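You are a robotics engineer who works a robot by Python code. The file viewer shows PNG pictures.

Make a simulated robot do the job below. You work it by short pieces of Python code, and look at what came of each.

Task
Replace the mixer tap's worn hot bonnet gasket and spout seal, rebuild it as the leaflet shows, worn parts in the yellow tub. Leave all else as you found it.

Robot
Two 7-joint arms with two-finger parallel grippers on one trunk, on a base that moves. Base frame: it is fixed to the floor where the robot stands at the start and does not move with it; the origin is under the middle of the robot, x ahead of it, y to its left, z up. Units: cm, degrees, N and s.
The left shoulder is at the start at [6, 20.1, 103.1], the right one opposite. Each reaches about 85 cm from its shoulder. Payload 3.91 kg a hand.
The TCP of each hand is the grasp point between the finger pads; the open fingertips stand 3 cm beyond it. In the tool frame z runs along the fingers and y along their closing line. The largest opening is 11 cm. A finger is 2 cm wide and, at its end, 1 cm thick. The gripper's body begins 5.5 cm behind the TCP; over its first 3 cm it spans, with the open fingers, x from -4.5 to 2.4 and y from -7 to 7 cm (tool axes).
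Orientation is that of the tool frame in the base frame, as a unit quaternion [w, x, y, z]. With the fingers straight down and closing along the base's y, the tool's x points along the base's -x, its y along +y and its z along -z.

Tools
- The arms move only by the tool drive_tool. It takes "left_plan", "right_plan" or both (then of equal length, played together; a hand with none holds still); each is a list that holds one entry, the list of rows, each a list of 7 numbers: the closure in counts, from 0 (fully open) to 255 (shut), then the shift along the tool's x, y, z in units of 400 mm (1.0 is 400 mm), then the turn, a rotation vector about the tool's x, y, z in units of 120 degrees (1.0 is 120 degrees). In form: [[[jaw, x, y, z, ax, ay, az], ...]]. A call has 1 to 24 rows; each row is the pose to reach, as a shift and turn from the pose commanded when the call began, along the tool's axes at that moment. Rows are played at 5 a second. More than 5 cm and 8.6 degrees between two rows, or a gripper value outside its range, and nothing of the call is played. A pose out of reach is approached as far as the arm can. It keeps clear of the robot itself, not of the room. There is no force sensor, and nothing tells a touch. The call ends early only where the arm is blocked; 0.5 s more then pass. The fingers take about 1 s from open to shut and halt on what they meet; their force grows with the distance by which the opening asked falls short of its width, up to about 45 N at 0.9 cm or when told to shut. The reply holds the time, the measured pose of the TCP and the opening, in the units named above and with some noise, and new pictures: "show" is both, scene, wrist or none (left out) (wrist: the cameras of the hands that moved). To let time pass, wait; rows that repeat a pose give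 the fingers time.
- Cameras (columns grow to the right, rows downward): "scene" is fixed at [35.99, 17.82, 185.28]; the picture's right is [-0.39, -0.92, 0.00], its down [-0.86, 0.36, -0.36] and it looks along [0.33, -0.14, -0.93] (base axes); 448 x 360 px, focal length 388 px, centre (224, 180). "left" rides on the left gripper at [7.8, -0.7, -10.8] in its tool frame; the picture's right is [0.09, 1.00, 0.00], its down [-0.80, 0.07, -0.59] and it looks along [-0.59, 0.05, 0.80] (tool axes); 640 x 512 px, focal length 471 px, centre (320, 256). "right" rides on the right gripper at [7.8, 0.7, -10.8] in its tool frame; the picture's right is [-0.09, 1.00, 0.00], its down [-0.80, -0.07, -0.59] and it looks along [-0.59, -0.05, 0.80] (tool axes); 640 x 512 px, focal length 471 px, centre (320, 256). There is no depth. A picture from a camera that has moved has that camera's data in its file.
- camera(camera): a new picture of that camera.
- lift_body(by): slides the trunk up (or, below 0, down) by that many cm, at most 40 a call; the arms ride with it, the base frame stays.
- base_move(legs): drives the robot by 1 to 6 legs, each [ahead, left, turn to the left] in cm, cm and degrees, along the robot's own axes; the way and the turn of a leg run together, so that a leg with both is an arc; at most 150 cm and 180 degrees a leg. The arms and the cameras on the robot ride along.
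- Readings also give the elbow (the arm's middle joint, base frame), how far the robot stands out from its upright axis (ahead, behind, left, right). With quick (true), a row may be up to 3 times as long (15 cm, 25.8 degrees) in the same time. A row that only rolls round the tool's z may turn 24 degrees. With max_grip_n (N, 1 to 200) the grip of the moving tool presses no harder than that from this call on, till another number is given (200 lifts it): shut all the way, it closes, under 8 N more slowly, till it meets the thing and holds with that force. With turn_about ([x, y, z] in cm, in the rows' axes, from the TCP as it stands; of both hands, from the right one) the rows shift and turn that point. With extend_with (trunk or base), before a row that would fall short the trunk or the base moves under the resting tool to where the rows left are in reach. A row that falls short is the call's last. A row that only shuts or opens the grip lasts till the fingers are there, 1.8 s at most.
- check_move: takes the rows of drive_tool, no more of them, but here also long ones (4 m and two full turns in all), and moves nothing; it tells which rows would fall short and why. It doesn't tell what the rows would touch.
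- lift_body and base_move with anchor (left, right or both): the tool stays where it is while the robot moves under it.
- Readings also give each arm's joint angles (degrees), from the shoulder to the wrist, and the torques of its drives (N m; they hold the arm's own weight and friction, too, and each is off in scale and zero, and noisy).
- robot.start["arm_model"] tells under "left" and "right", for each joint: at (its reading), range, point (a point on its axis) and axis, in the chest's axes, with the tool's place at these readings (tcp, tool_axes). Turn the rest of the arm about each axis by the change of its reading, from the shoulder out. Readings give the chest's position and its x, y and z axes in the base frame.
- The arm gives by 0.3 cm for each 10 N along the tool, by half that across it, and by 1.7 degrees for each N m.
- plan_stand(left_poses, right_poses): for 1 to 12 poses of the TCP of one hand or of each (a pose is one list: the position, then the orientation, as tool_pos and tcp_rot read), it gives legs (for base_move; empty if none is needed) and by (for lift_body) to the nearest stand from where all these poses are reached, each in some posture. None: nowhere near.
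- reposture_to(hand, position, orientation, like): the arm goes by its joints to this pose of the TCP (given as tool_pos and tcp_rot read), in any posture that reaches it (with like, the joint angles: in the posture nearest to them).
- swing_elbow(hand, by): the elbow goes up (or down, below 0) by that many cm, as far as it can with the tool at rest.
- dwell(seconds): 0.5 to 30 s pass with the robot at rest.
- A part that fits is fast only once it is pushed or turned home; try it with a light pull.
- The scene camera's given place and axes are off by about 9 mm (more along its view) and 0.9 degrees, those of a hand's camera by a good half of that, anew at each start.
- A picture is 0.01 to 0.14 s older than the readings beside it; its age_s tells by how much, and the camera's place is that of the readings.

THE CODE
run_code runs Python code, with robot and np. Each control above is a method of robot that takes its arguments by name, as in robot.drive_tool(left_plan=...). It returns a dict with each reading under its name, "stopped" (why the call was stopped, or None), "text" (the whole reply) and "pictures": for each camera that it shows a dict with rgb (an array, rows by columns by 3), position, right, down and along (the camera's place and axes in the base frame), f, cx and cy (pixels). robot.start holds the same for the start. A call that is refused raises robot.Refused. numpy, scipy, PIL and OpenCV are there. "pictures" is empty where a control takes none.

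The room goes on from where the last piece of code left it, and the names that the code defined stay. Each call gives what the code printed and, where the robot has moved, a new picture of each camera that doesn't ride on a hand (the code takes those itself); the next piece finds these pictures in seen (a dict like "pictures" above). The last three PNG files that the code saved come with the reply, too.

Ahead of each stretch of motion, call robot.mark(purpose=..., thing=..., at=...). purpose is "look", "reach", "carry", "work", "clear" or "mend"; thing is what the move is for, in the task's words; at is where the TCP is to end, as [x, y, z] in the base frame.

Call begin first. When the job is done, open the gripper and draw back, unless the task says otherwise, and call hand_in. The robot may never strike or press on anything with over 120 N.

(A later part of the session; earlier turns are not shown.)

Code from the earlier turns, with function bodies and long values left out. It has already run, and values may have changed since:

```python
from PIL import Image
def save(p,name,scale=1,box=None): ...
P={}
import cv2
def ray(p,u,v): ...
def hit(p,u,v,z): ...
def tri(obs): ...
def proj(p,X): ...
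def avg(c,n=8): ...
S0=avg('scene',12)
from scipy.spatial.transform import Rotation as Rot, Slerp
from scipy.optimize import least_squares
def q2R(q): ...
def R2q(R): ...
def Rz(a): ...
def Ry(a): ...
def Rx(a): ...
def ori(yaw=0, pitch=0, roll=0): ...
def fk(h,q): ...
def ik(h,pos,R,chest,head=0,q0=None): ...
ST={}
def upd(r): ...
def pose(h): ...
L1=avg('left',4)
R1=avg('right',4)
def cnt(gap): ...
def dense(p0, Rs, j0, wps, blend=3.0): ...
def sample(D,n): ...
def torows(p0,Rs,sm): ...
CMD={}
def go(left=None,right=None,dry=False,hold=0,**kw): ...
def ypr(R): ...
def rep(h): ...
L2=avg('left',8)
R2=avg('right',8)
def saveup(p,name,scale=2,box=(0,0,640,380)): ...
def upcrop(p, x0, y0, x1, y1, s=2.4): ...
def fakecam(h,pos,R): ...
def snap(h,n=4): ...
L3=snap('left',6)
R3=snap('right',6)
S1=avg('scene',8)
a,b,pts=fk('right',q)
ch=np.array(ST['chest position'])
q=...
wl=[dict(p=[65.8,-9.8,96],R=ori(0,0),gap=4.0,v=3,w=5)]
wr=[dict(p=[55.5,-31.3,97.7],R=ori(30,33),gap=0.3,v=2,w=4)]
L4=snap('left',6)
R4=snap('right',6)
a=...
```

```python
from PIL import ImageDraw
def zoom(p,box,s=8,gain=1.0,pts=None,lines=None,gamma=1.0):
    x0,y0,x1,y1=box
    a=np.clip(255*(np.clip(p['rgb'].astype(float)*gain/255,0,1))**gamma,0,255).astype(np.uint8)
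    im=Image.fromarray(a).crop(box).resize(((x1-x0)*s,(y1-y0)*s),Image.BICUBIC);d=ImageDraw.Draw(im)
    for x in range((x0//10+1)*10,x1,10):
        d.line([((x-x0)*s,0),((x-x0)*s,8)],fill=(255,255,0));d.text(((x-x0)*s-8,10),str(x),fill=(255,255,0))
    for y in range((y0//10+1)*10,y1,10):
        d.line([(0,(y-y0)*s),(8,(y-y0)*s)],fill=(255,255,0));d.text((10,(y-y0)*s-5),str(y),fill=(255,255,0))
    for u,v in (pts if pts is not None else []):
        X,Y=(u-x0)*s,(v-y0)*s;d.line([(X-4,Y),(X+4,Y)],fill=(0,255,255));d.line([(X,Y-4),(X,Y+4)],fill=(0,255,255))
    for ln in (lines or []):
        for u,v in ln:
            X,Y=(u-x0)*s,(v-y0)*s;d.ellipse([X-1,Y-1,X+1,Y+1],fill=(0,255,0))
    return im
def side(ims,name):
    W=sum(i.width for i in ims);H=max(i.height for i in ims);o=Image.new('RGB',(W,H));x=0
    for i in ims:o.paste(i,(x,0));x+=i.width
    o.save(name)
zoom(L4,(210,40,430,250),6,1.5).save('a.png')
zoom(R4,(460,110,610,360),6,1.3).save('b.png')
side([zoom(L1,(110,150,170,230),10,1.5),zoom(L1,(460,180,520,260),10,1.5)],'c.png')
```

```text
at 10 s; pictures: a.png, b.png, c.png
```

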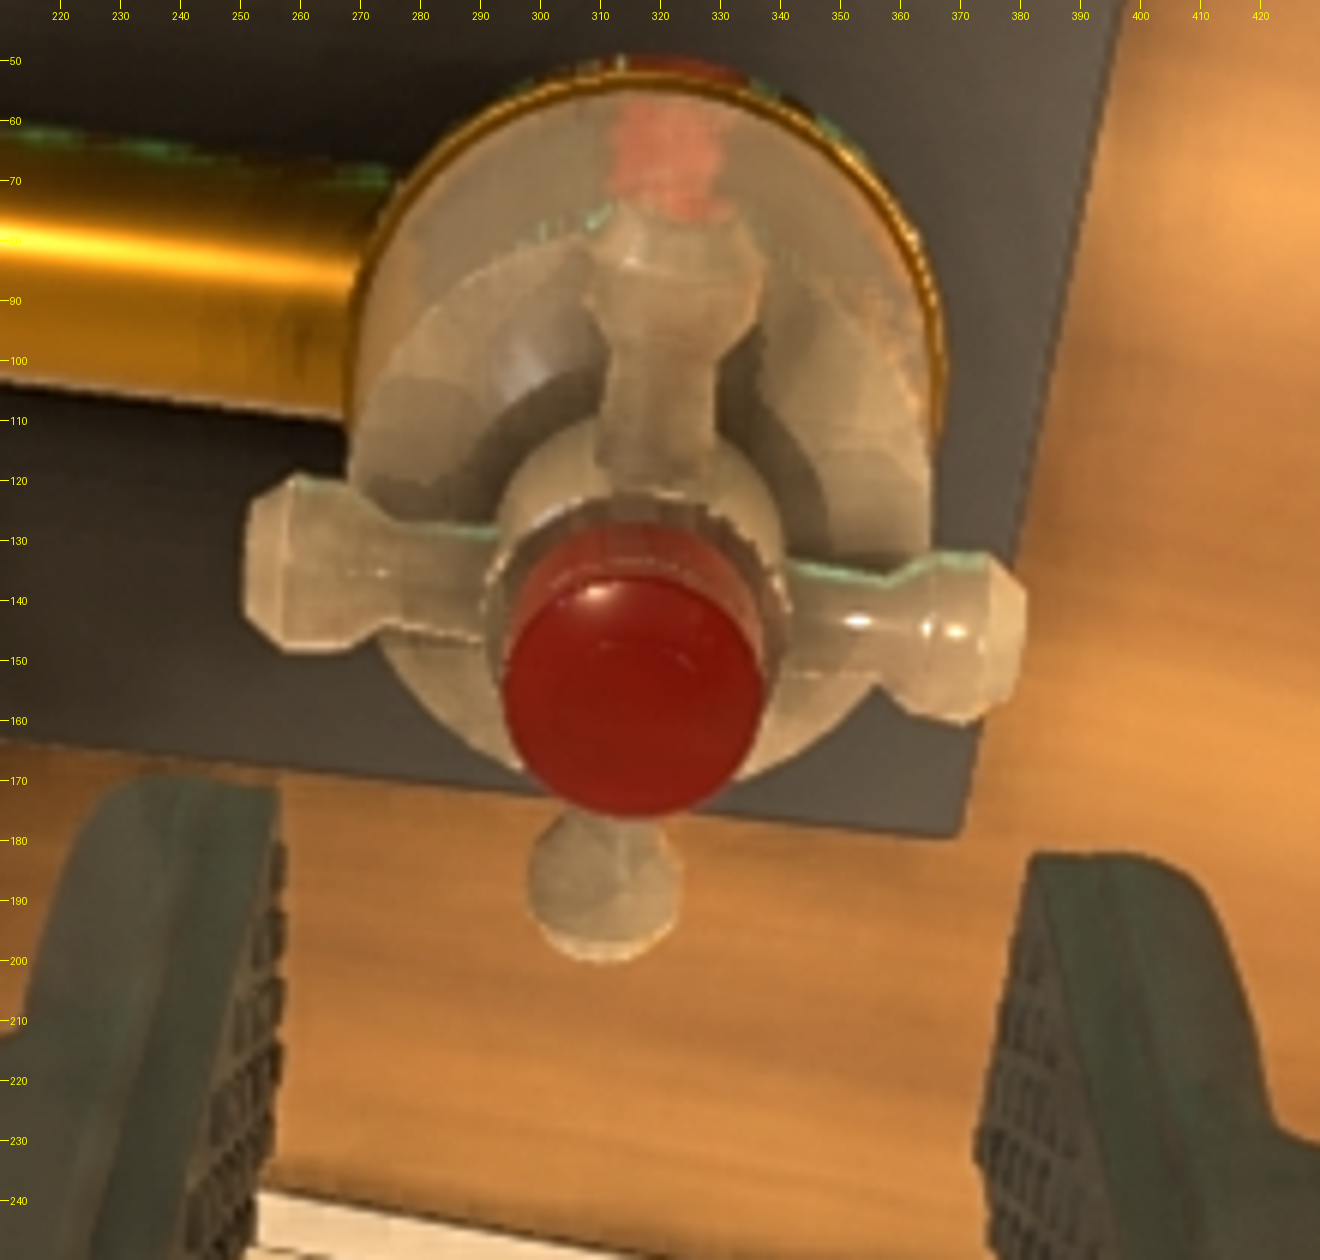

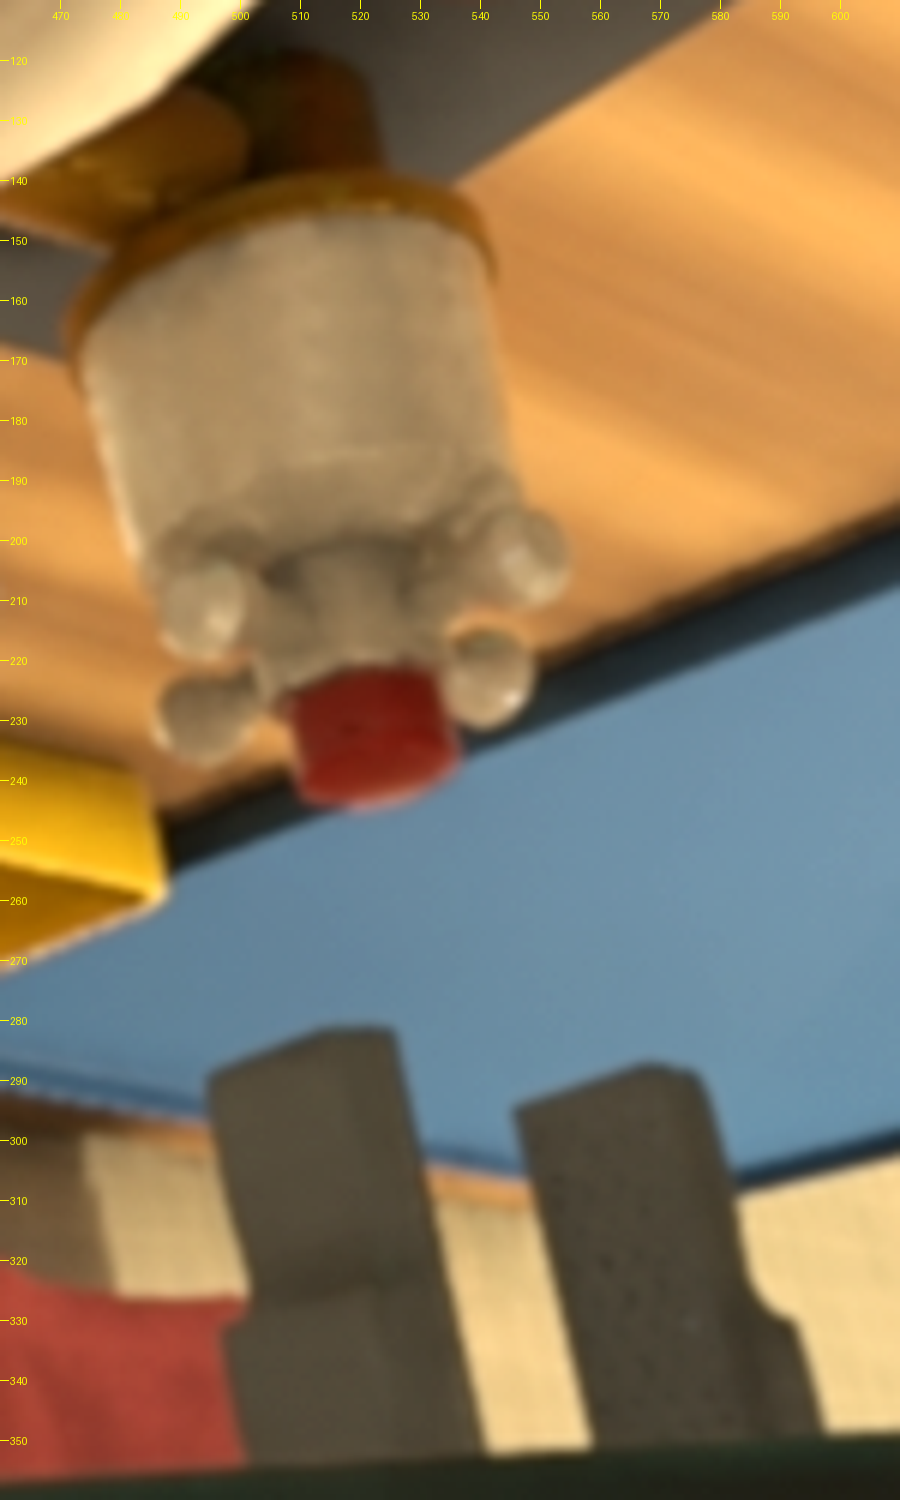

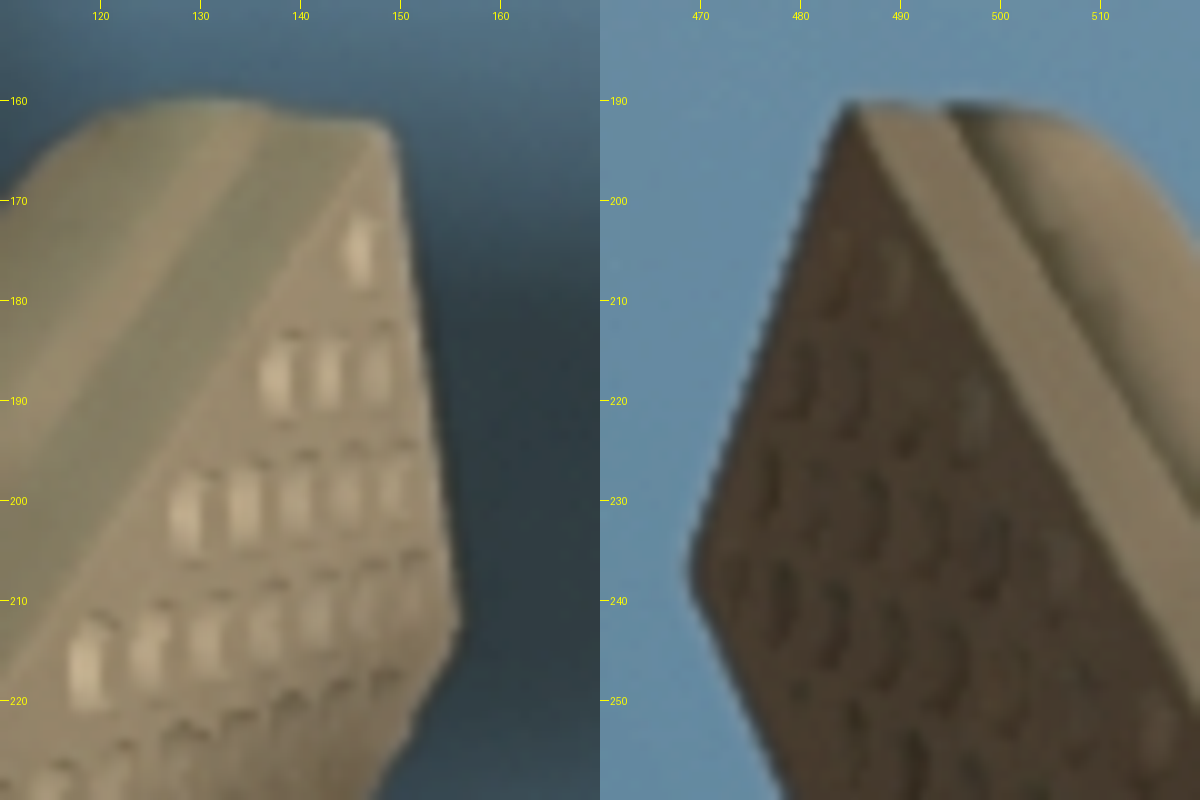

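```python
for p,h in((L1,'left'),(R1,'right'),(L2,'left'),(R2,'right')): p['h']=h
def Cm(p):
    U,_,Vt=np.linalg.svd(np.array([p['right'],p['down'],p['along']]).T);return U@Vt
# nominal mounts: camera axes in the tool frame
def nomR(h):
    s=1 if h=='left' else -1
    U,_,Vt=np.linalg.svd(np.array([[s*0.0888,0.9960,0],[-0.8012,s*0.0714,-0.5941],[-0.5917,s*0.0528,0.8044]]).T);return U@Vt
NOMP={'left':np.array([7.83,-0.70,-10.85]),'right':np.array([7.83,0.70,-10.85])}
def toolpose(p):
    R=Cm(p)@nomR(p['h']).T;return p['position']-R@NOMP[p['h']],R
for p in(L1,L2,L3,L4,R1,R2,R3,R4): a,R=toolpose(p);print(a,ypr(R))
# leaflet plane
O=np.array([78.0,-2.96,80.5]);eu=np.array([-np.sin(np.radians(7.2)),-np.cos(np.radians(7.2)),0]);ev=np.array([np.cos(np.radians(7.2))*.5,-np.sin(np.radians(7.2))*.5,.866])
def projN(p,X):
    d=np.asarray(X,float)-p['position'];z=d@p['along']
    return np.stack([p['cx']+p['f']*(d@p['right'])/z,p['cy']+p['f']*(d@p['down'])/z],-1)
K=16
gu,gv=np.meshgrid((np.arange(44*K)+.5)/K-1,30.5-(np.arange(32*K)+.5)/K)
XX=O+gu[...,None]*eu+gv[...,None]*ev
IM=dict(L2=L2,L3=L3,L4=L4,R1=R1,R2=R2,R3=R3,R4=R4);WP={};UV={}
for n,p in IM.items():
    uv=projN(p,XX).astype(np.float32);UV[n]=uv
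    WP[n]=cv2.remap(cv2.cvtColor(p['rgb'],cv2.COLOR_RGB2GRAY),uv[...,0]-.5,uv[...,1]-.5,cv2.INTER_CUBIC)
Image.fromarray(np.vstack([np.hstack([WP['L2'],WP['L3']]),np.hstack([WP['R2'],WP['R3']]),np.hstack([WP['L4'],WP['R4']])])).save('a.png')
```

```text
[ 71.82  30.57 101.27] [-0.22  0.03 -0.01]
[ 66.86 -13.41 108.65] [-6.95 26.75  0.21]
[ 65.65 -10.7  102.52] [-2.22  9.57 -0.23]
[65.76 -9.71 96.15] [-0.13  0.11 -0.22]
[ 58.84 -37.34 100.79] [-0.13  0.07 -0.  ]
[ 64.69 -36.51 108.45] [-6.92 26.96 -0.  ]
[ 57.67 -34.32 100.96] [34.44 37.96  2.84]
[ 55.43 -31.12  97.65] [30.1  32.92  0.11]
at 10 s; pictures: a.png
```

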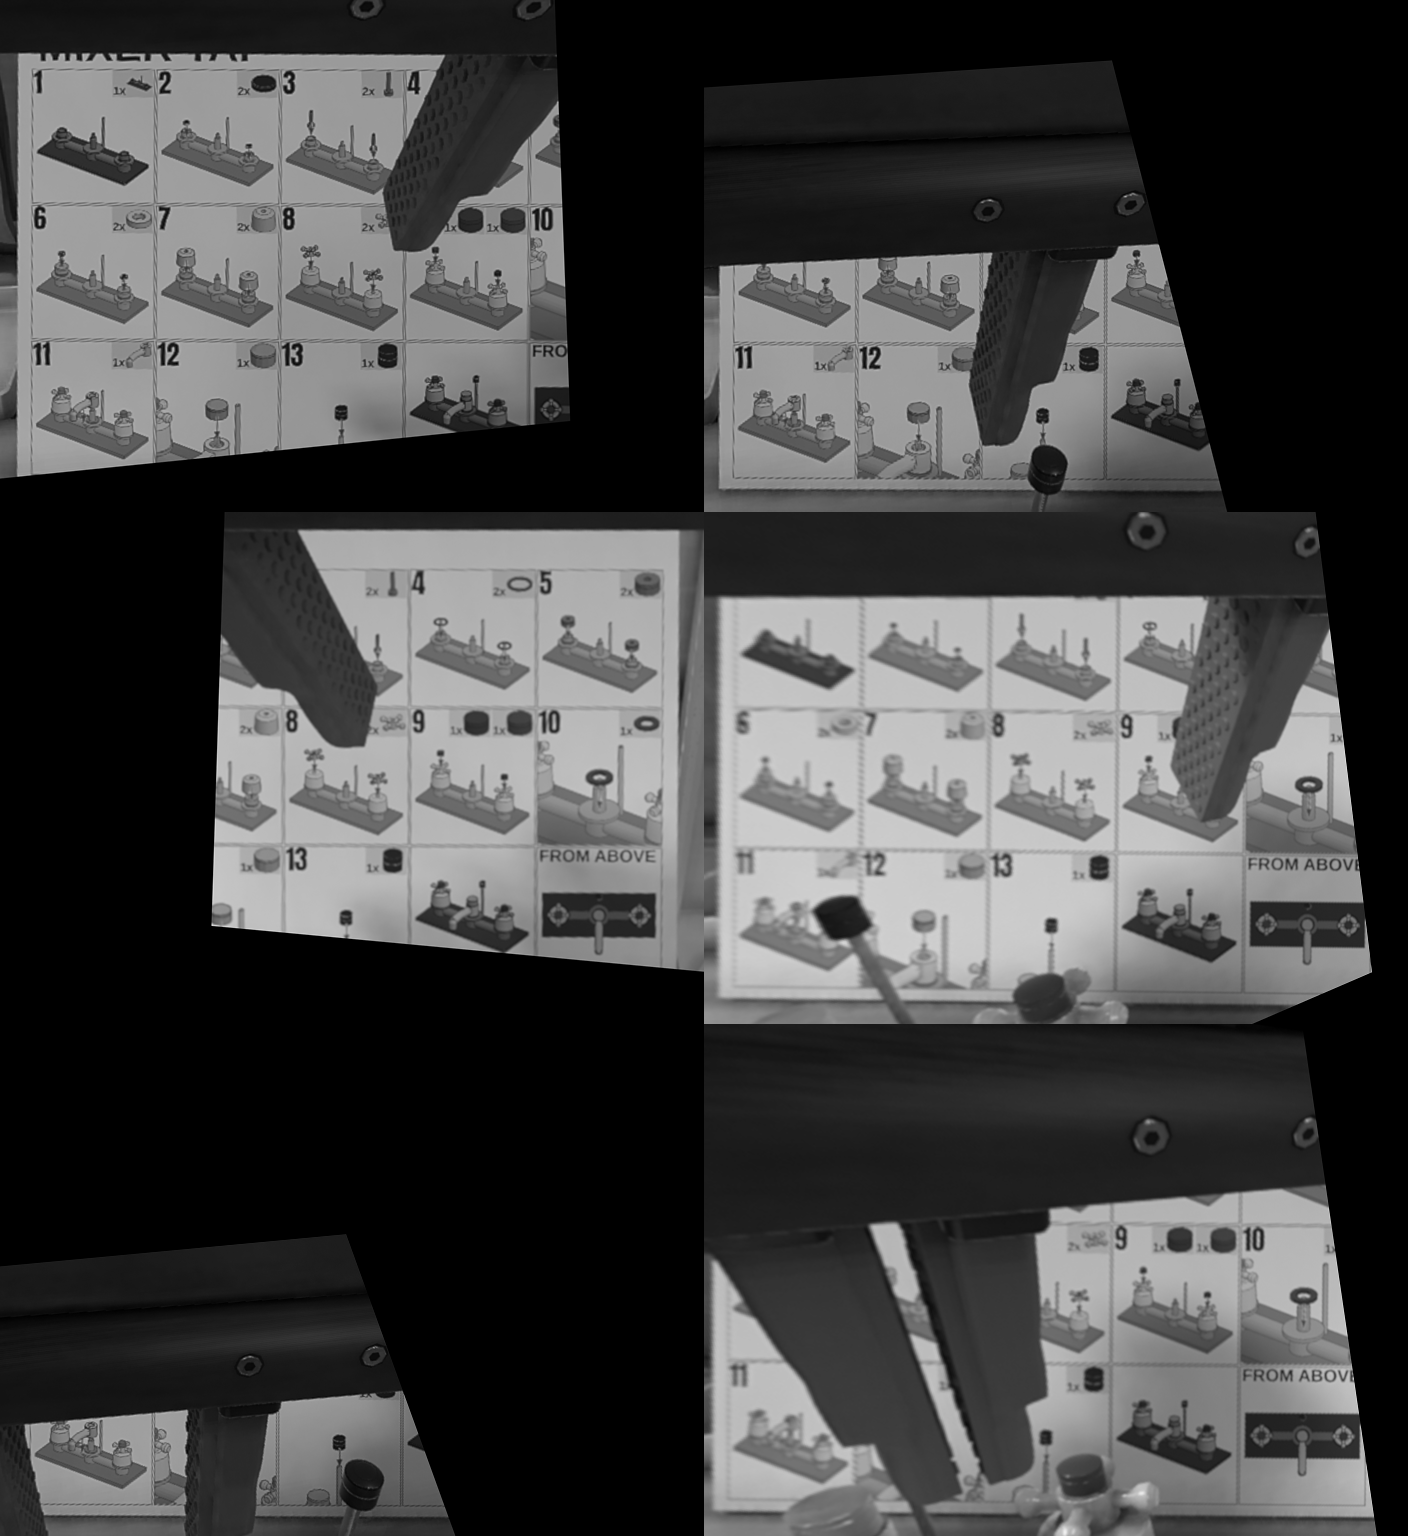

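```python
from scipy.ndimage import map_coordinates
WB={n:cv2.GaussianBlur(w.astype(np.float32),(0,0),1.2 if n[0]=='L' else .6) for n,w in WP.items()}
tracks=[]
hw=15;sr=14
used=[]
for ref in('L2','R2','R3','L3'):
    cs=cv2.goodFeaturesToTrack(WB[ref],250,.03,16,blockSize=9).reshape(-1,2).round().astype(int)
    for x,y in cs:
        if x<hw+sr or y<hw+sr or x>=704-hw-sr-1 or y>=512-hw-sr-1: continue
        if any(abs(x-a)<14 and abs(y-b)<14 for a,b in used): continue
        T=WB[ref][y-hw:y+hw+1,x-hw:x+hw+1]
        if np.percentile(T,75)<90 or T.min()<5: continue
        tr={ref:UV[ref][y,x].astype(float)}
        for n in WB:
            if n==ref: continue
            Sx=WB[n][y-hw-sr:y+hw+sr+1,x-hw-sr:x+hw+sr+1]
            if Sx.min()<3: continue
            m=cv2.matchTemplate(Sx,T,cv2.TM_CCOEFF_NORMED);j,i=np.unravel_index(m.argmax(),m.shape)
            if m[j,i]<.93 or i in(0,2*sr) or j in(0,2*sr): continue
            dx=.5*(m[j,i-1]-m[j,i+1])/(m[j,i-1]-2*m[j,i]+m[j,i+1]);dy=.5*(m[j-1,i]-m[j+1,i])/(m[j-1,i]-2*m[j,i]+m[j+1,i])
            yy,xx=y+j-sr+dy,x+i-sr+dx
            tr[n]=np.array([map_coordinates(UV[n][...,k],[[yy],[xx]],order=1)[0] for k in(0,1)],float)
        if len(tr)>=3: tracks.append((XX[y,x],tr));used.append((x,y))
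print(len(tracks),{n:sum(n in t for _,t in tracks) for n in IM})
IM['L1']=L1
man=[([70.1,-19.7,80.7],dict(L3=(189,60),L4=(146.5,143),R3=(369.5,62.5))),
     ([70.8,-5.9,80.7],dict(L3=(388,88.5),L4=(370,179.6))),
     ([61.8,-9.8,80.7],dict(R3=(546.5,34.5),R4=(544.5,98.5),L4=(326.5,7.0))),
     ([65.8,-9.8,89.8],dict(L3=(342.7,66),L4=(315.4,156))),
     ]
tracks2=tracks+[(np.array(a,float),{k:np.array(v,float) for k,v in b.items()}) for a,b in man]
# finger corners of the left hand: (image, pose image, sign x, sign y, gap, uv)
FC=[('L1','L1',1,-1,11,(149.3,162.2)),('L1','L1',-1,-1,11,(156.2,212.5)),('L1','L1',1,1,11,(484.3,190.2)),('L1','L1',-1,1,11,(468.6,237.3)),
    ('L4','L4',1,-1,4,(256.5,171.0)),('L4','L4',1,1,4,(381.6,182.2)),('L4','L4',-1,1,4,(372.3,232)),
    ('R4','L4',1,-1,4,(525.8,281.2)),('R4','L4',-1,1,4,(545.5,294.7)),('R4','L4',1,1,4,(567,287))]
def bundle(IM,tracks,FC,sp=.05,sa=.1,verbose=True):
    names=list(IM);TP={n:toolpose(IM[n]) for n in names};N=len(names)
    oi=np.array([names.index(n) for _,t in tracks for n in t]);op=np.array([k for k,(_,t) in enumerate(tracks) for n in t]);ouv=np.array([t[n] for _,t in tracks for n in t])
    def cams(x):
        Ps=[];Cs=[];Ts=[]
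        for i,n in enumerate(names):
            h=IM[n]['h'];m=x[:6] if h=='left' else x[6:12];e=x[14+6*i:20+6*i]
            a,R=TP[n];a=a+e[:3];R=Rot.from_rotvec(np.radians(e[3:])).as_matrix()@R
            Ts.append((a,R));Ps.append(a+R@(NOMP[h]+m[:3]));Cs.append(R@Rot.from_rotvec(np.radians(m[3:])).as_matrix()@nomR(h))
        return np.array(Ps),np.array(Cs),Ts
    def pr(Pc,C,X):
        d=np.einsum('...i,...ij->...j',X-Pc,C);return d[...,:2]/d[...,2:]*470.6+[320,256]
    def f(x):
        Ps,Cs,Ts=cams(x);X=x[14+6*N:].reshape(-1,3)
        r1=(pr(Ps[oi],Cs[oi],X[op])-ouv)/.3
        r2=[]
        for n,m,sx,sy,g,uv in FC:
            a,R=Ts[names.index(m)];i=names.index(n)
            r2.append((pr(Ps[i],Cs[i],a+R@np.array([sx*(1+x[12]),sy*(g/2+.08+x[13]),3.]))-uv)/(.6 if n[0]=='L' else 1.))
        e=x[14:14+6*N].reshape(-1,6)/[sp,sp,sp,sa,sa,sa]
        return np.r_[r1.ravel(),np.ravel(r2),x[:12]/np.array([.3,.3,.3,.4,.4,.4]*2),x[12]/.1,x[13]/.1,e.ravel()]
    x0=np.r_[np.zeros(14+6*N),np.ravel([a for a,_ in tracks])]
    s=least_squares(f,x0,loss='soft_l1',f_scale=1.5,max_nfev=30)
    x=s.x;n1=2*len(oi)
    if verbose:
        print('rms px',np.sqrt(np.mean(s.fun[:n1]**2))*.3,'med',np.median(abs(s.fun[:n1]))*.3);print('left',x[:6],'right',x[6:12],x[12:14]);print('finger',s.fun[n1:n1+2*len(FC)].reshape(-1,2).tolist().__repr__()[:0],s.fun[n1:n1+2*len(FC)])
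        for i,n in enumerate(names):print(n,x[14+6*i:20+6*i])
        C=np.linalg.inv(s.jac.T@s.jac);print('sd',np.sqrt(np.diag(C))[:12])
    return x,x[14+6*N:].reshape(-1,3)
xb,Xb=bundle(IM,tracks2,FC);print(Xb[-4:])
```

```text
121 {'L2': 96, 'L3': 54, 'L4': 13, 'R1': 18, 'R2': 77, 'R3': 97, 'R4': 72}
rms px 0.07916264324657572 med 0.04351615435598433
left [ 0.3   0.12 -0.33  0.27 -0.01 -0.14] right [-0.08 -0.23  0.46 -0.03  0.49 -0.59] [-0.03  0.02]
finger  [ 0.16 -0.21  0.01  0.62 -0.33  0.59 -0.67  0.76  0.31  0.34  0.67 -0.56
  0.93 -3.08 -1.47 -0.79 -1.83 -0.56  0.41 -0.61]
L2 [-0.03  0.04 -0.   -0.01 -0.02  0.09]
L3 [-0.04 -0.1   0.04  0.   -0.03  0.03]
L4 [ 0.   -0.03  0.07 -0.07  0.06 -0.1 ]
R1 [-0.1   0.01 -0.02  0.04  0.12  0.02]
R2 [-0.16  0.1   0.    0.19  0.02 -0.01]
R3 [ 0.15  0.18  0.03 -0.04 -0.1   0.06]
R4 [ 0.13 -0.12  0.03 -0.03 -0.12 -0.08]
L1 [-0.  0. -0.  0. -0.  0.]
sd [0.05 0.05 0.06 0.16 0.18 0.12 0.1  0.12 0.11 0.14 0.19 0.14]
[[ 69.94 -19.94  80.59]
 [ 71.15  -6.13  80.52]
 [ 61.65  -9.8   80.45]
 [ 65.74  -9.88  89.57]]
at 10 s; pictures: none, as the robot has not moved
```

```python
xb,Xb=bundle(IM,tracks2,FC,sp=.1,sa=.12);print(Xb[-4:])
MT={'left':xb[:6].copy(),'right':xb[6:12].copy()}
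def camfrom(h,a,R,rgb=None):
    m=MT[h];C=R@Rot.from_rotvec(np.radians(m[3:])).as_matrix()@nomR(h)
    return dict(h=h,rgb=rgb,position=a+R@(NOMP[h]+m[:3]),right=C[:,0],down=C[:,1],along=C[:,2],f=470.6,cx=320.,cy=256.,tp=a,tR=R)
def cal(p,e=None):
    a,R=toolpose(p)
    if e is not None: a=a+e[:3];R=Rot.from_rotvec(np.radians(e[3:])).as_matrix()@R
    return camfrom(p['h'],a,R,p['rgb'])
CI={n:cal(IM[n],xb[14+6*i:20+6*i]) for i,n in enumerate(IM)}
print(CI['L4']['tp'],ypr(CI['L4']['tR']))
def circ(c,r,z,n=60):
    t=np.linspace(0,2*np.pi,n,endpoint=False);return np.c_[c[0]+r*np.cos(t),c[1]+r*np.sin(t),np.full(n,z)]
l,r_=CI['L4'],CI['R4']
for n,a,b in (('btn',(315.4,156),(523.8,239)),('ball-y',(263,134),(494,211.5)),('ball+y',(369,146),(540.5,223)),('ball-x',(322,87),(546.5,203)),('ball+x',(310.7,187),(494,229.5)),('cap',(77.5,115.5),(409.5,193))):
    print(n,tri([(l,*a),(r_,*b)]))
H=np.array([65.75,-9.88])
cs=[circ(H,.88,89.55),circ(H,.88,88.45),circ(H,2.5,83.3),circ(H,2.3,83.3),circ(H,2.25,86.1)]
side([zoom(l,(240,40,400,210),6,1.5,lines=[projN(l,c) for c in cs]),zoom(r_,(460,110,570,260),7,1.3,lines=[projN(r_,c) for c in cs])],'a.png')
```

```text
rms px 0.07444303789186589 med 0.03935455527607701
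left [ 0.26  0.11 -0.28  0.24  0.01 -0.13] right [-0.11 -0.15  0.44  0.    0.54 -0.47] [-0.03 -0.  ]
finger  [-0.15 -0.11 -0.28  0.68 -0.1   0.48 -0.41  0.62  0.72  0.42  0.25 -0.64
  0.57 -3.2  -0.97 -0.58 -1.43 -0.35  0.76 -0.44]
L2 [-0.06  0.04  0.02 -0.02 -0.03  0.05]
L3 [-0.07 -0.12  0.08  0.03 -0.03  0.04]
L4 [-0.01 -0.04  0.13 -0.05  0.07 -0.09]
R1 [-0.15  0.02 -0.01  0.03  0.06  0.  ]
R2 [-0.18  0.12 -0.02  0.1  -0.   -0.04]
R3 [ 0.21  0.19  0.04 -0.07 -0.06  0.08]
R4 [ 0.2  -0.12  0.06 -0.04 -0.05 -0.04]
L1 [-0.  0. -0. -0.  0. -0.]
sd [0.06 0.06 0.06 0.16 0.2  0.12 0.12 0.14 0.14 0.15 0.19 0.15]
[[ 69.93 -19.92  80.62]
 [ 71.24  -6.11  80.37]
 [ 61.66  -9.8   80.51]
 [ 65.75  -9.89  89.59]]
[65.75 -9.75 96.28] [-0.22  0.04 -0.28]
btn (array([65.7 , -9.89, 89.69]), [0.0020766429473102112, 0.0020766429472949305])
ball-y (array([ 65.74, -12.22,  87.9 ]), [0.04131815659046709, 0.04131815659046101])
ball+y (array([65.79, -7.57, 88.01]), [0.002190034807223964, 0.0021900348072261475])
ball-x (array([63.43, -9.82, 87.95]), [0.036606466137290794, 0.0366064661372972])
ball+x (array([68.05, -9.95, 87.96]), [0.0003318174398620434, 0.00033181743986266093])
cap (array([ 65.42, -19.86,  88.22]), [0.04804177615721795, 0.04804177615724039])
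at 10 s; pictures: a.png
```

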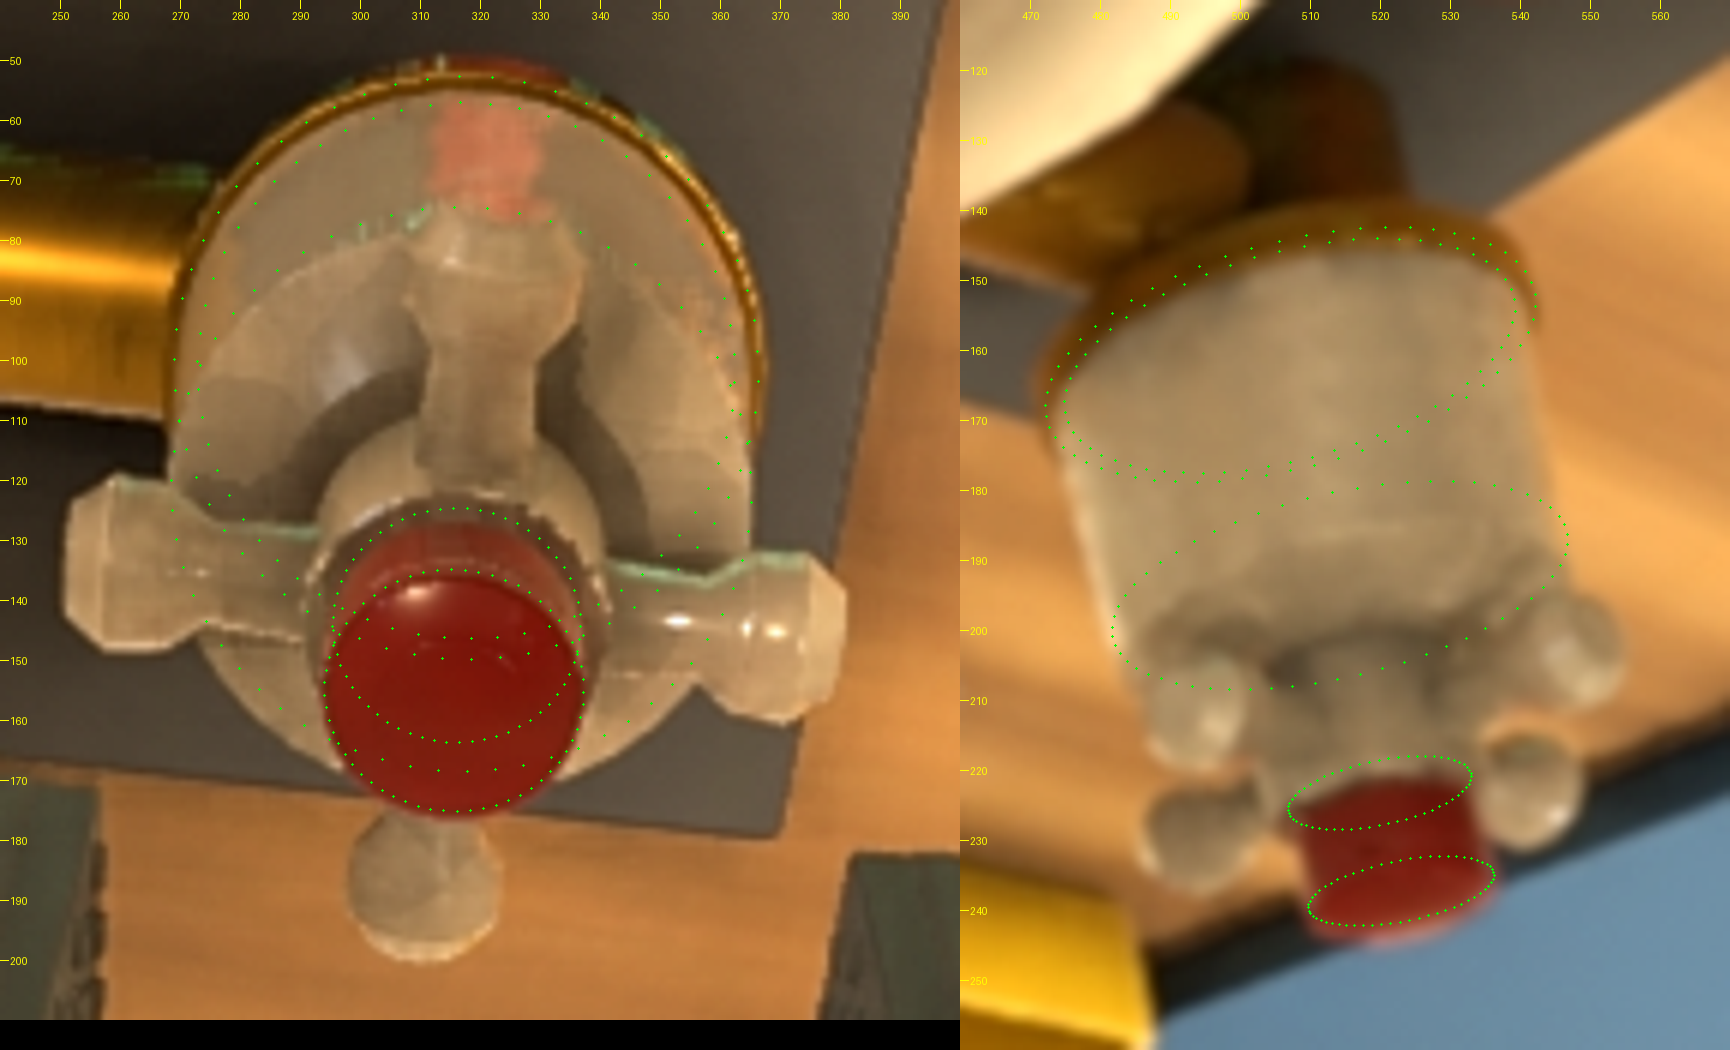

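```python
side([zoom(CI['L1'],(305,165,465,280),7,1.2),zoom(CI['R3'],(565,135,630,220),8,1.2)],'a.png')
print('green',tri([(CI['L1'],337,195.3),(CI['R3'],586.5,205.3)]),tri([(CI['L1'],337,195.3),(CI['R4'],631,257.5)]))
print('red',tri([(CI['L1'],433.3,251.8),(CI['R4'],635,274.5)]))
for n,u,v in(('ridgeR',78,2),('ridgeL',630,122),('edge',22,5),('edge',50,215)): print(n,hit(CI['L1'],u,v,80.3))
print('tub near corners',hit(CI['L2'],640-158/2.4,380-725/2.4,83),hit(CI['L2'],640-390/2.4,380-738/2.4,83),hit(CI['L2'],640-285/2.4,380-523/2.4,83))
print(tri([(CI['L2'],640-158/2.4,380-725/2.4),(CI['R4'],487,259)]))
```

```text
green (array([81.61, 32.79, 79.85]), [0.040119358827236204, 0.04011935882722791]) (array([81.72, 32.81, 79.67]), [0.025517778495447, 0.025517778495465934])
red (array([86.5 , 41.61, 79.69]), [0.026617255303990495, 0.026617255304001754])
ridgeR [69.56 15.63 80.3 ]
ridgeL [73.8 52.5 80.3]
edge [70.03 12.19 80.3 ]
edge [85.24 10.11 80.3 ]
tub near corners [83.71  6.3  83.  ] [83.13 -1.81 83.  ] [94.87  5.7  83.  ]
(array([84.32,  6.7 , 82.33]), [0.0014127015498906828, 0.001412701549907287])
at 10 s; pictures: a.png
```

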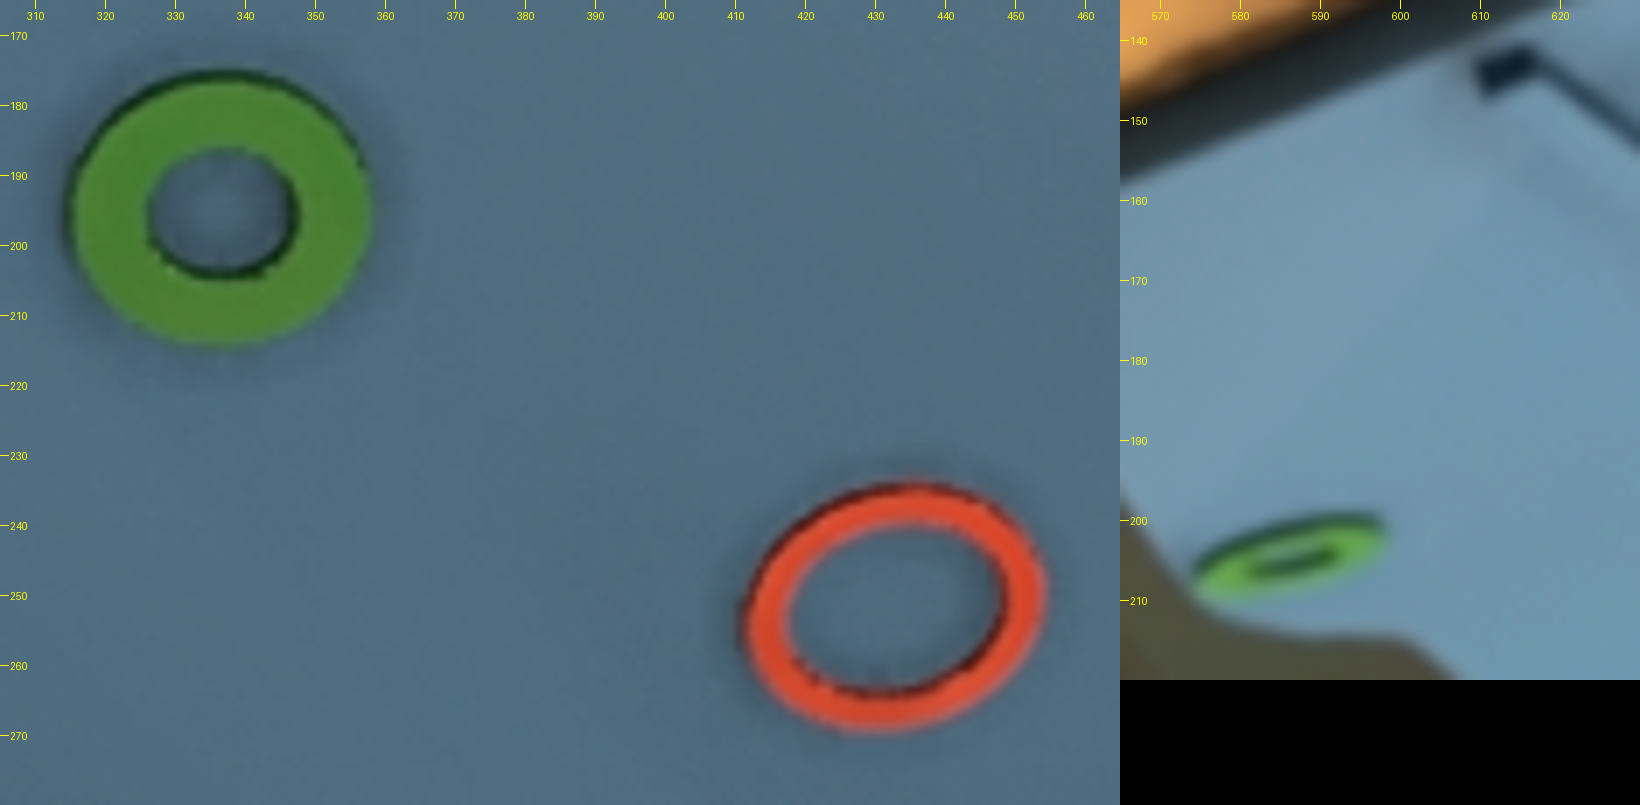

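```python
CMD['left']=(CI['L4']['tp'].copy(),ori(0,0))
HOT=np.array([65.74,-9.89])
def at(xy,tip): return [float(xy[0]),float(xy[1]),float(tip+3)]
RC=CI['R4']
def look(n=4):
    l=snap('left',n);c=camfrom('left',*CMD['left'],l['rgb']);c['raw']=l;c['meas']=toolpose(l)
    r=dict(RC);r['rgb']=snap('right',n)['rgb'];return c,r
def view(l,r,name='a.png',lb=(200,60,440,330),rb=(450,100,610,360),ll=None,rl=None,ls=4,rs=4):
    side([zoom(l,lb,ls,1.5,lines=ll),zoom(r,rb,rs,1.3,lines=rl)],name)
def tips(c,gap=None):
    a,R=CMD['left'];g=ST['left_finger_gap'] if gap is None else gap
    return [projN(c,np.array([a+R@np.array([x,s*(g/2+.08),3]) for x in np.linspace(-.97,.97,8)])) for s in(1,-1)]
robot.mark(purpose='reach',thing='red hot button',at=at(HOT,88.85))
go([dict(p=at(HOT,88.85),gap=3.0,v=1.6)])
l,r=look();REF={'btn_pre':(l,r)};view(l,r,ll=tips(l),rl=tips(r));print(l['meas'][0])
```

```text
left t 12.5 pos [ 65.77 -10.16  91.72] ypr [-0.11 -0.11 -0.11] gap 3.01 err [ 0.03 -0.27 -0.13] q [-34.  46.  14.  99. -29.  55.  66.] tq [-5.07, -10.41, 4.32, -5.54, 0.05, 0.16, 0.04]
[65.67 -9.95 91.77]
at 13 s; pictures: scene, a.png
```

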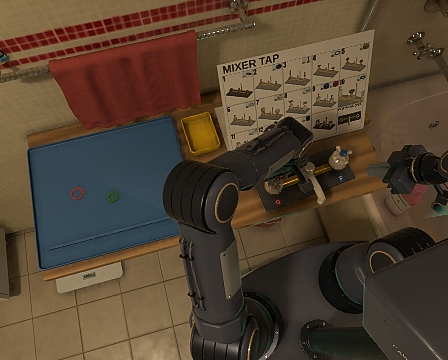

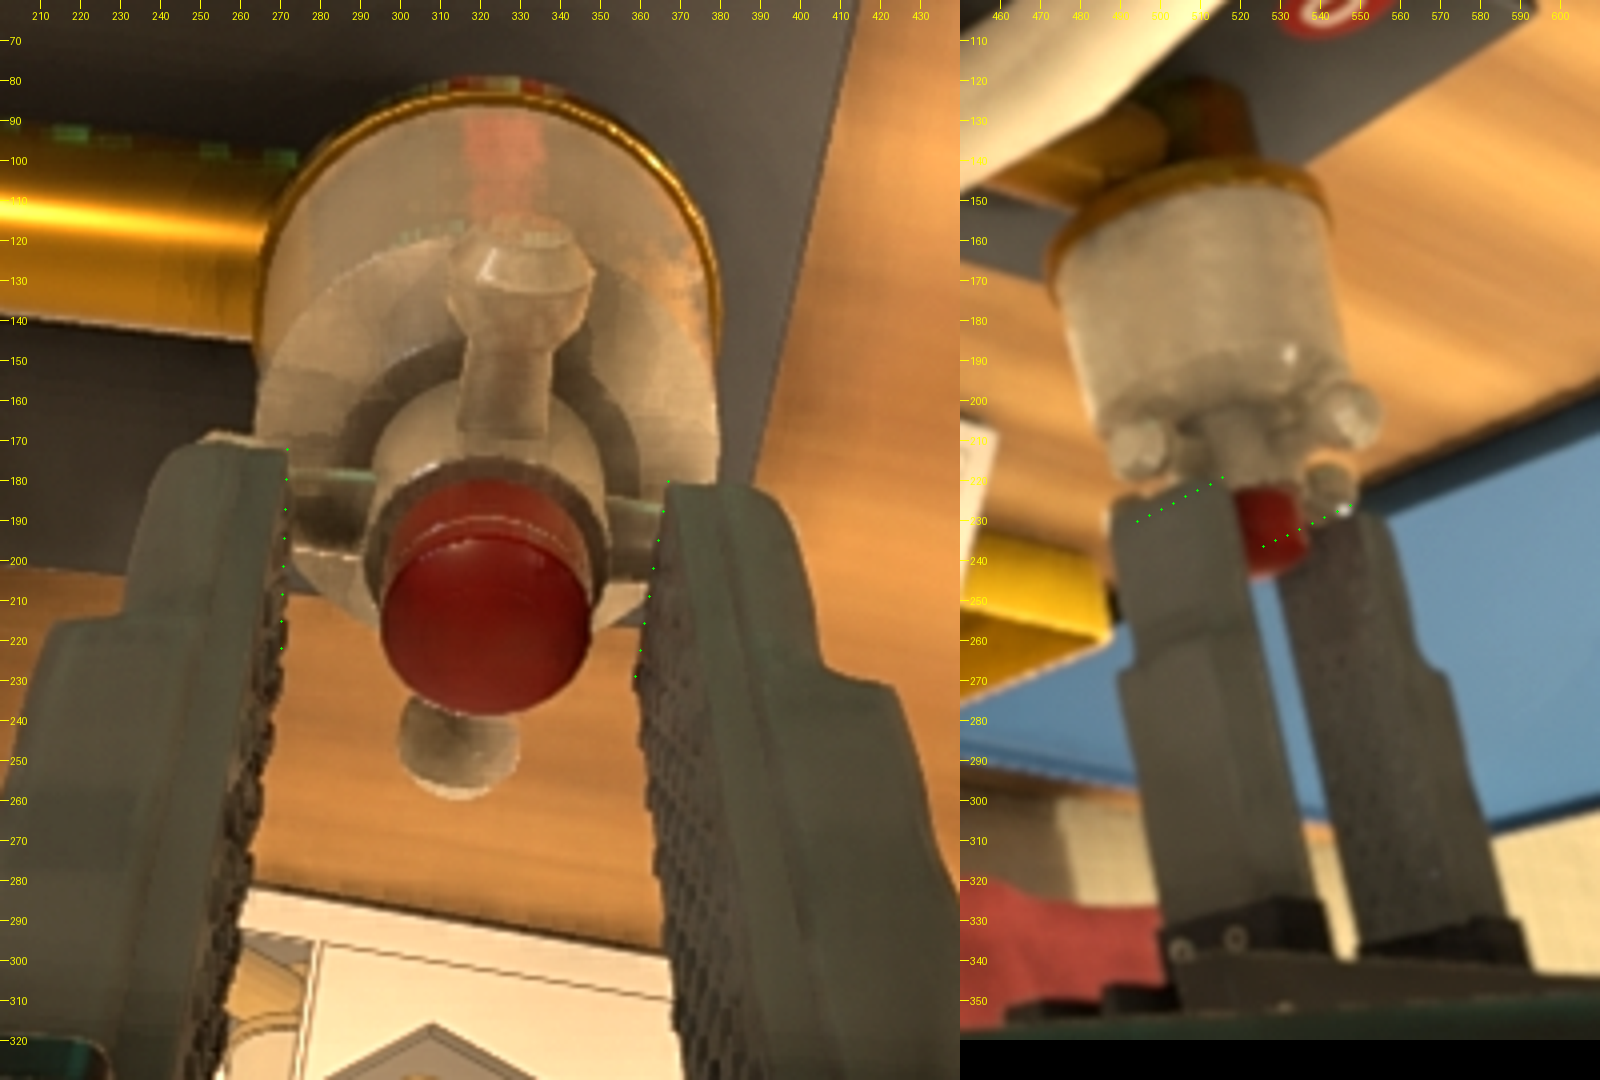

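```python
def edgefind(c,X,T,rng=4,sig=.7,img=None):
    # X: 3D points, T: 3D tangents -> found uv, normals, strength
    uv=projN(c,X);t=projN(c,X+.02*T)-uv;t/=np.linalg.norm(t,axis=1)[:,None];n=np.c_[-t[:,1],t[:,0]]
    im=cv2.GaussianBlur(np.sqrt(c['rgb'].astype(np.float32)*255) if img is None else img,(0,0),sig)
    if im.ndim==2: im=im[...,None]
    s=np.arange(-rng-.5,rng+.51,.25)
    prof=0
    for k in(-1,0,1):
        q=uv[:,None]+s[None,:,None]*n[:,None]+k*t[:,None]
        prof=prof+np.stack([map_coordinates(im[...,ch],[q[...,1]-.5,q[...,0]-.5],order=1,mode='nearest') for ch in range(im.shape[2])],-1)/3
    g=np.linalg.norm(prof[:,4:]-prof[:,:-4],axis=-1);ss=s[2:-2]
    i=g.argmax(1);ok=(i>0)&(i<len(ss)-1)&(uv[:,0]>4)&(uv[:,0]<636)&(uv[:,1]>4)&(uv[:,1]<508)
    gm=g.max(1);w=np.clip(g-.7*gm[:,None],0,None)*(abs(ss[None]-ss[i][:,None])<1.3);off=(w*ss).sum(1)/(w.sum(1)+1e-9)
    return uv+off[:,None]*n,n,gm*ok
def arc(cxy,r,z,a0=0,a1=360,n=40):
    t=np.radians(np.linspace(a0,a1,n));return np.c_[cxy[0]+r*np.cos(t),cxy[1]+r*np.sin(t),np.full(n,z)],np.c_[-np.sin(t),np.cos(t),0*t]
def seg(a,b,n=25):
    a=np.array(a,float);b=np.array(b,float);return a+np.linspace(0,1,n)[:,None]*(b-a),np.tile((b-a)/np.linalg.norm(b-a),(n,1))
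def fitcirc(c,cxy,r,z,a0=0,a1=360,fixr=False,rng=4,thr=6,img=None,it=3,mask=None,n=60):
    x=np.r_[cxy[0],cxy[1],r]
    for k in range(it):
        X,T=arc(x[:2],x[2],z,a0,a1,n);uv,nn,g=edgefind(c,X,T,rng if k==0 else min(rng,2.5),img=img);m=g>thr
        if mask is not None: m&=~mask(uv)
        f=lambda y:(((projN(c,arc(y[:2],r if fixr else y[2],z,a0,a1,n)[0])-uv)*nn).sum(1))[m]
        s=least_squares(f,x,loss='cauchy',f_scale=.4);x=s.x
        if fixr:x[2]=r
    return x,round(float(np.median(abs(s.fun))),2),int(m.sum())
l4=CI['L4'];l5=REF['btn_pre'][0]
SP=np.array([65.46,-19.88])
print('hot flange',fitcirc(l4,HOT,2.55,83.3,110,250))
print('btn',fitcirc(l4,HOT,.9,89.6,-80,80))
print('Q',fitcirc(l4,(61.66,-9.8),1.1,80.5,-80,80))
print('sp flange',fitcirc(l4,SP,2.6,83.3,30,150))
print('btn now',fitcirc(l5,HOT,.9,89.6,-80,80,rng=6),'flange now',fitcirc(l5,HOT,2.55,83.3,110,250,rng=6))
save(l5,'a.png',2,(0,0,640,380))
```

```text
hot flange (array([65.81, -9.9 ,  2.45]), 0.05, 60)
btn (array([65.78, -9.89,  0.88]), 0.07, 60)
Q (array([61.58, -9.81,  1.01]), 0.04, 60)
sp flange (array([ 65.55, -19.88,   2.58]), 0.17, 60)
btn now (array([65.86, -9.72,  0.89]), 0.13, 60) flange now (array([65.88, -9.84,  2.52]), 0.42, 53)
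at 13 s; pictures: a.png
```

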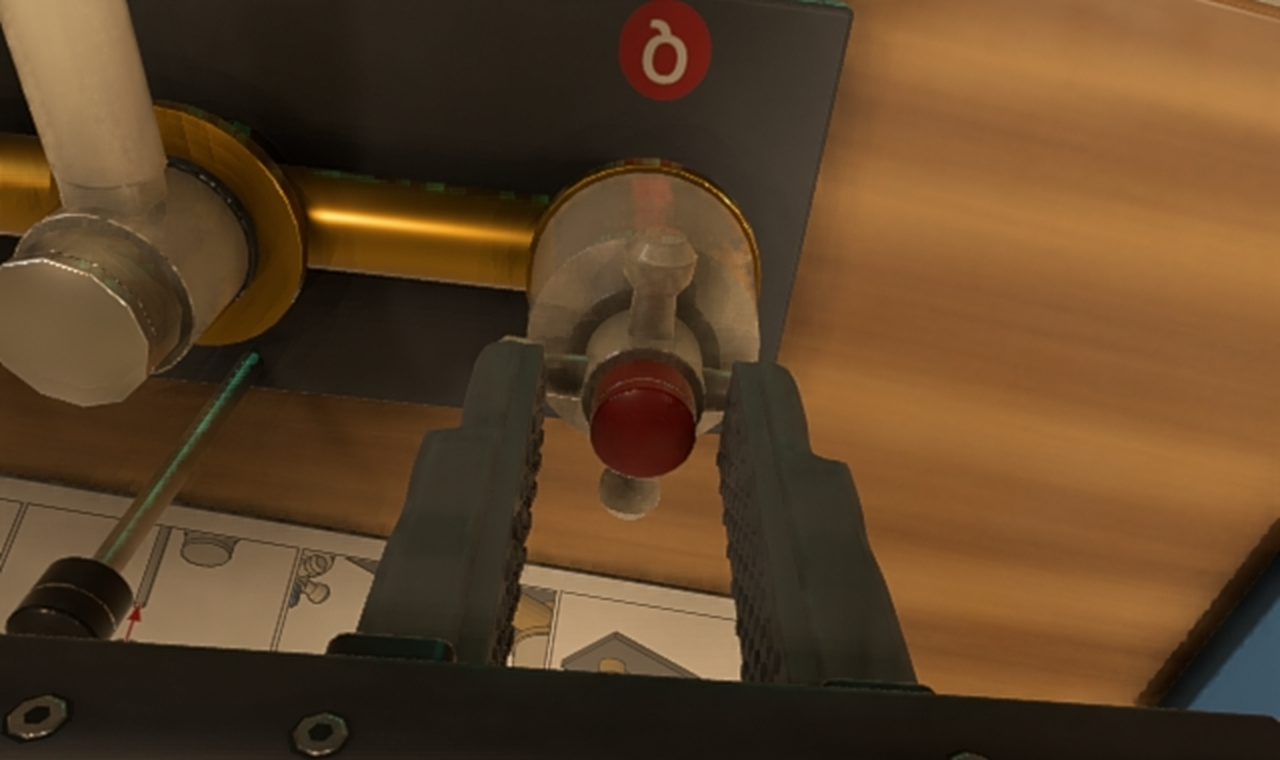

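```python
def fitline(c,a,b,rng=5):
    a=np.array(a,float);b=np.array(b,float)
    for k in range(2):
        X,T=seg(a,b,30);uv,nn,g=edgefind(c,X,T,rng if k==0 else 2.5);m=g>4
        Pw=np.array([hit(c,u,v,a[2]) for u,v in uv[m]]);t=T[0];nrm=np.array([-t[1],t[0],0])
        s=least_squares(lambda y:(Pw-a)@nrm-y[0]-y[1]*((Pw-a)@t),[0,0],loss='cauchy',f_scale=.02).x
        L=np.linalg.norm(b-a);a,b=a+nrm*s[0],b+nrm*(s[0]+s[1]*L)
    return a,b
eL=fitline(l4,hit(l4,404,8,80.5),hit(l4,383,114,80.5));eB=fitline(l4,hit(l4,20,143.5,80.5),hit(l4,255,168,80.5))
print(eL,eB,np.degrees(np.arctan2(*(eL[1]-eL[0])[[1,0]])),np.degrees(np.arctan2(*(eB[1]-eB[0])[[1,0]])))
def ext(e,k,v0,v1):
    d=(e[1]-e[0])/(e[1]-e[0])[k];return e[0]+d*(v0-e[0][k]),e[0]+d*(v1-e[0][k])
kn=fitcirc(l4,(69.95,-19.95),.8,91.0,-80,80,rng=7);print(kn)
MODEL={'pL':seg(*ext(eL,0,60.8,70.8),30),'pB':seg(*ext(eB,1,-30,-6.5),50),'Q':arc((61.58,-9.81),1.01,80.5,0,350,36),'spf':arc((65.55,-19.88),2.58,83.3,20,120,25)}
def fingermask(gap,pad=4):
    c=camfrom('left',np.zeros(3),np.eye(3));m=np.zeros((512,640),np.uint8)
    for s in(1,-1):
        for z0,z1,th in((3,0,1.15),(0.6,-6,2.1)):
            pts=np.array([[x,s*(gap/2+y),z] for x in(-1.1,1.1) for y in(0,th) for z in(z0,z1)])
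            cv2.fillConvexPoly(m,cv2.convexHull(projN(c,pts).round().astype(np.int32)),1)
    cv2.fillConvexPoly(m,np.array([[0,314],[640,355],[640,512],[0,512]]),1)
    return cv2.dilate(m,np.ones((2*pad+1,2*pad+1),np.uint8))
def inmask(m,uv):
    return m[np.clip(uv[:,1].astype(int),0,511),np.clip(uv[:,0].astype(int),0,639)]>0
def locate(c,gap=None,keys=None,model=None,sa=.15,sp=.15,show=None,extra=None):
    model=model or MODEL;keys=keys or list(model)
    X=np.vstack([model[k][0] for k in keys]);T=np.vstack([model[k][1] for k in keys])
    fm=fingermask(ST['left_finger_gap'] if gap is None else gap)
    if extra is not None: fm=fm|extra
    a0,Rr=c['tp'],c['tR'];x=np.zeros(6)
    mk=lambda x:camfrom('left',a0+x[:3],Rot.from_rotvec(np.radians(x[3:])).as_matrix()@Rr,c['rgb'])
    for rng in(6,3,2):
        uv,nn,g=edgefind(mk(x),X,T,rng);m=(g>4)&~inmask(fm,uv)
        def f(x):
            r=(((projN(mk(x),X)-uv)*nn).sum(1))[m]/.4
            return np.r_[np.sign(r)*np.sqrt(np.log1p(r*r)),x[:3]/sp,x[3:]/sa]
        s=least_squares(f,x);x=s.x
    o=mk(x);r=(((projN(o,X)-uv)*nn).sum(1))[m]
    o['d']=x;o['uv']=uv[m][abs(r)<.6]
    print('loc',o['tp'],'d',x,'inl',int((abs(r)<.6).sum()),'of',int(m.sum()),'sd',np.sqrt(np.diag(np.linalg.inv(s.jac.T@s.jac)))[:3])
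    return o
o=locate(l5);print(fitcirc(o,HOT,.9,89.6,-80,80,rng=6))
o4=locate(l4,4);o3=locate(CI['L3'],7.6)
zoom(o,(0,0,640,380),2,1.5,lines=[o['uv']]).save('a.png')
```

```text
(array([61.37, -5.86, 80.5 ]), array([66.91, -6.  , 80.5 ])) (array([ 70.7 , -27.66,  80.5 ]), array([ 71.02, -13.4 ,  80.5 ])) -1.4901398172385873 88.7320122917154
(array([ 70.08, -19.97,   0.79]), 0.07, 60)
loc [ 65.57 -10.06  91.93] d [-0.17 -0.17  0.08  0.02 -0.24 -0.17] inl 80 of 92 sd [0.02 0.02 0.01]
(array([65.75, -9.89,  0.89]), 0.13, 60)
loc [65.77 -9.75 96.29] d [ 0.01  0.    0.   -0.01  0.09  0.01] inl 88 of 105 sd [0.03 0.03 0.02]
loc [ 65.5  -10.81 102.7 ] d [-0.09  0.01  0.1  -0.03  0.01  0.06] inl 67 of 78 sd [0.04 0.05 0.04]
at 13 s; pictures: a.png
```

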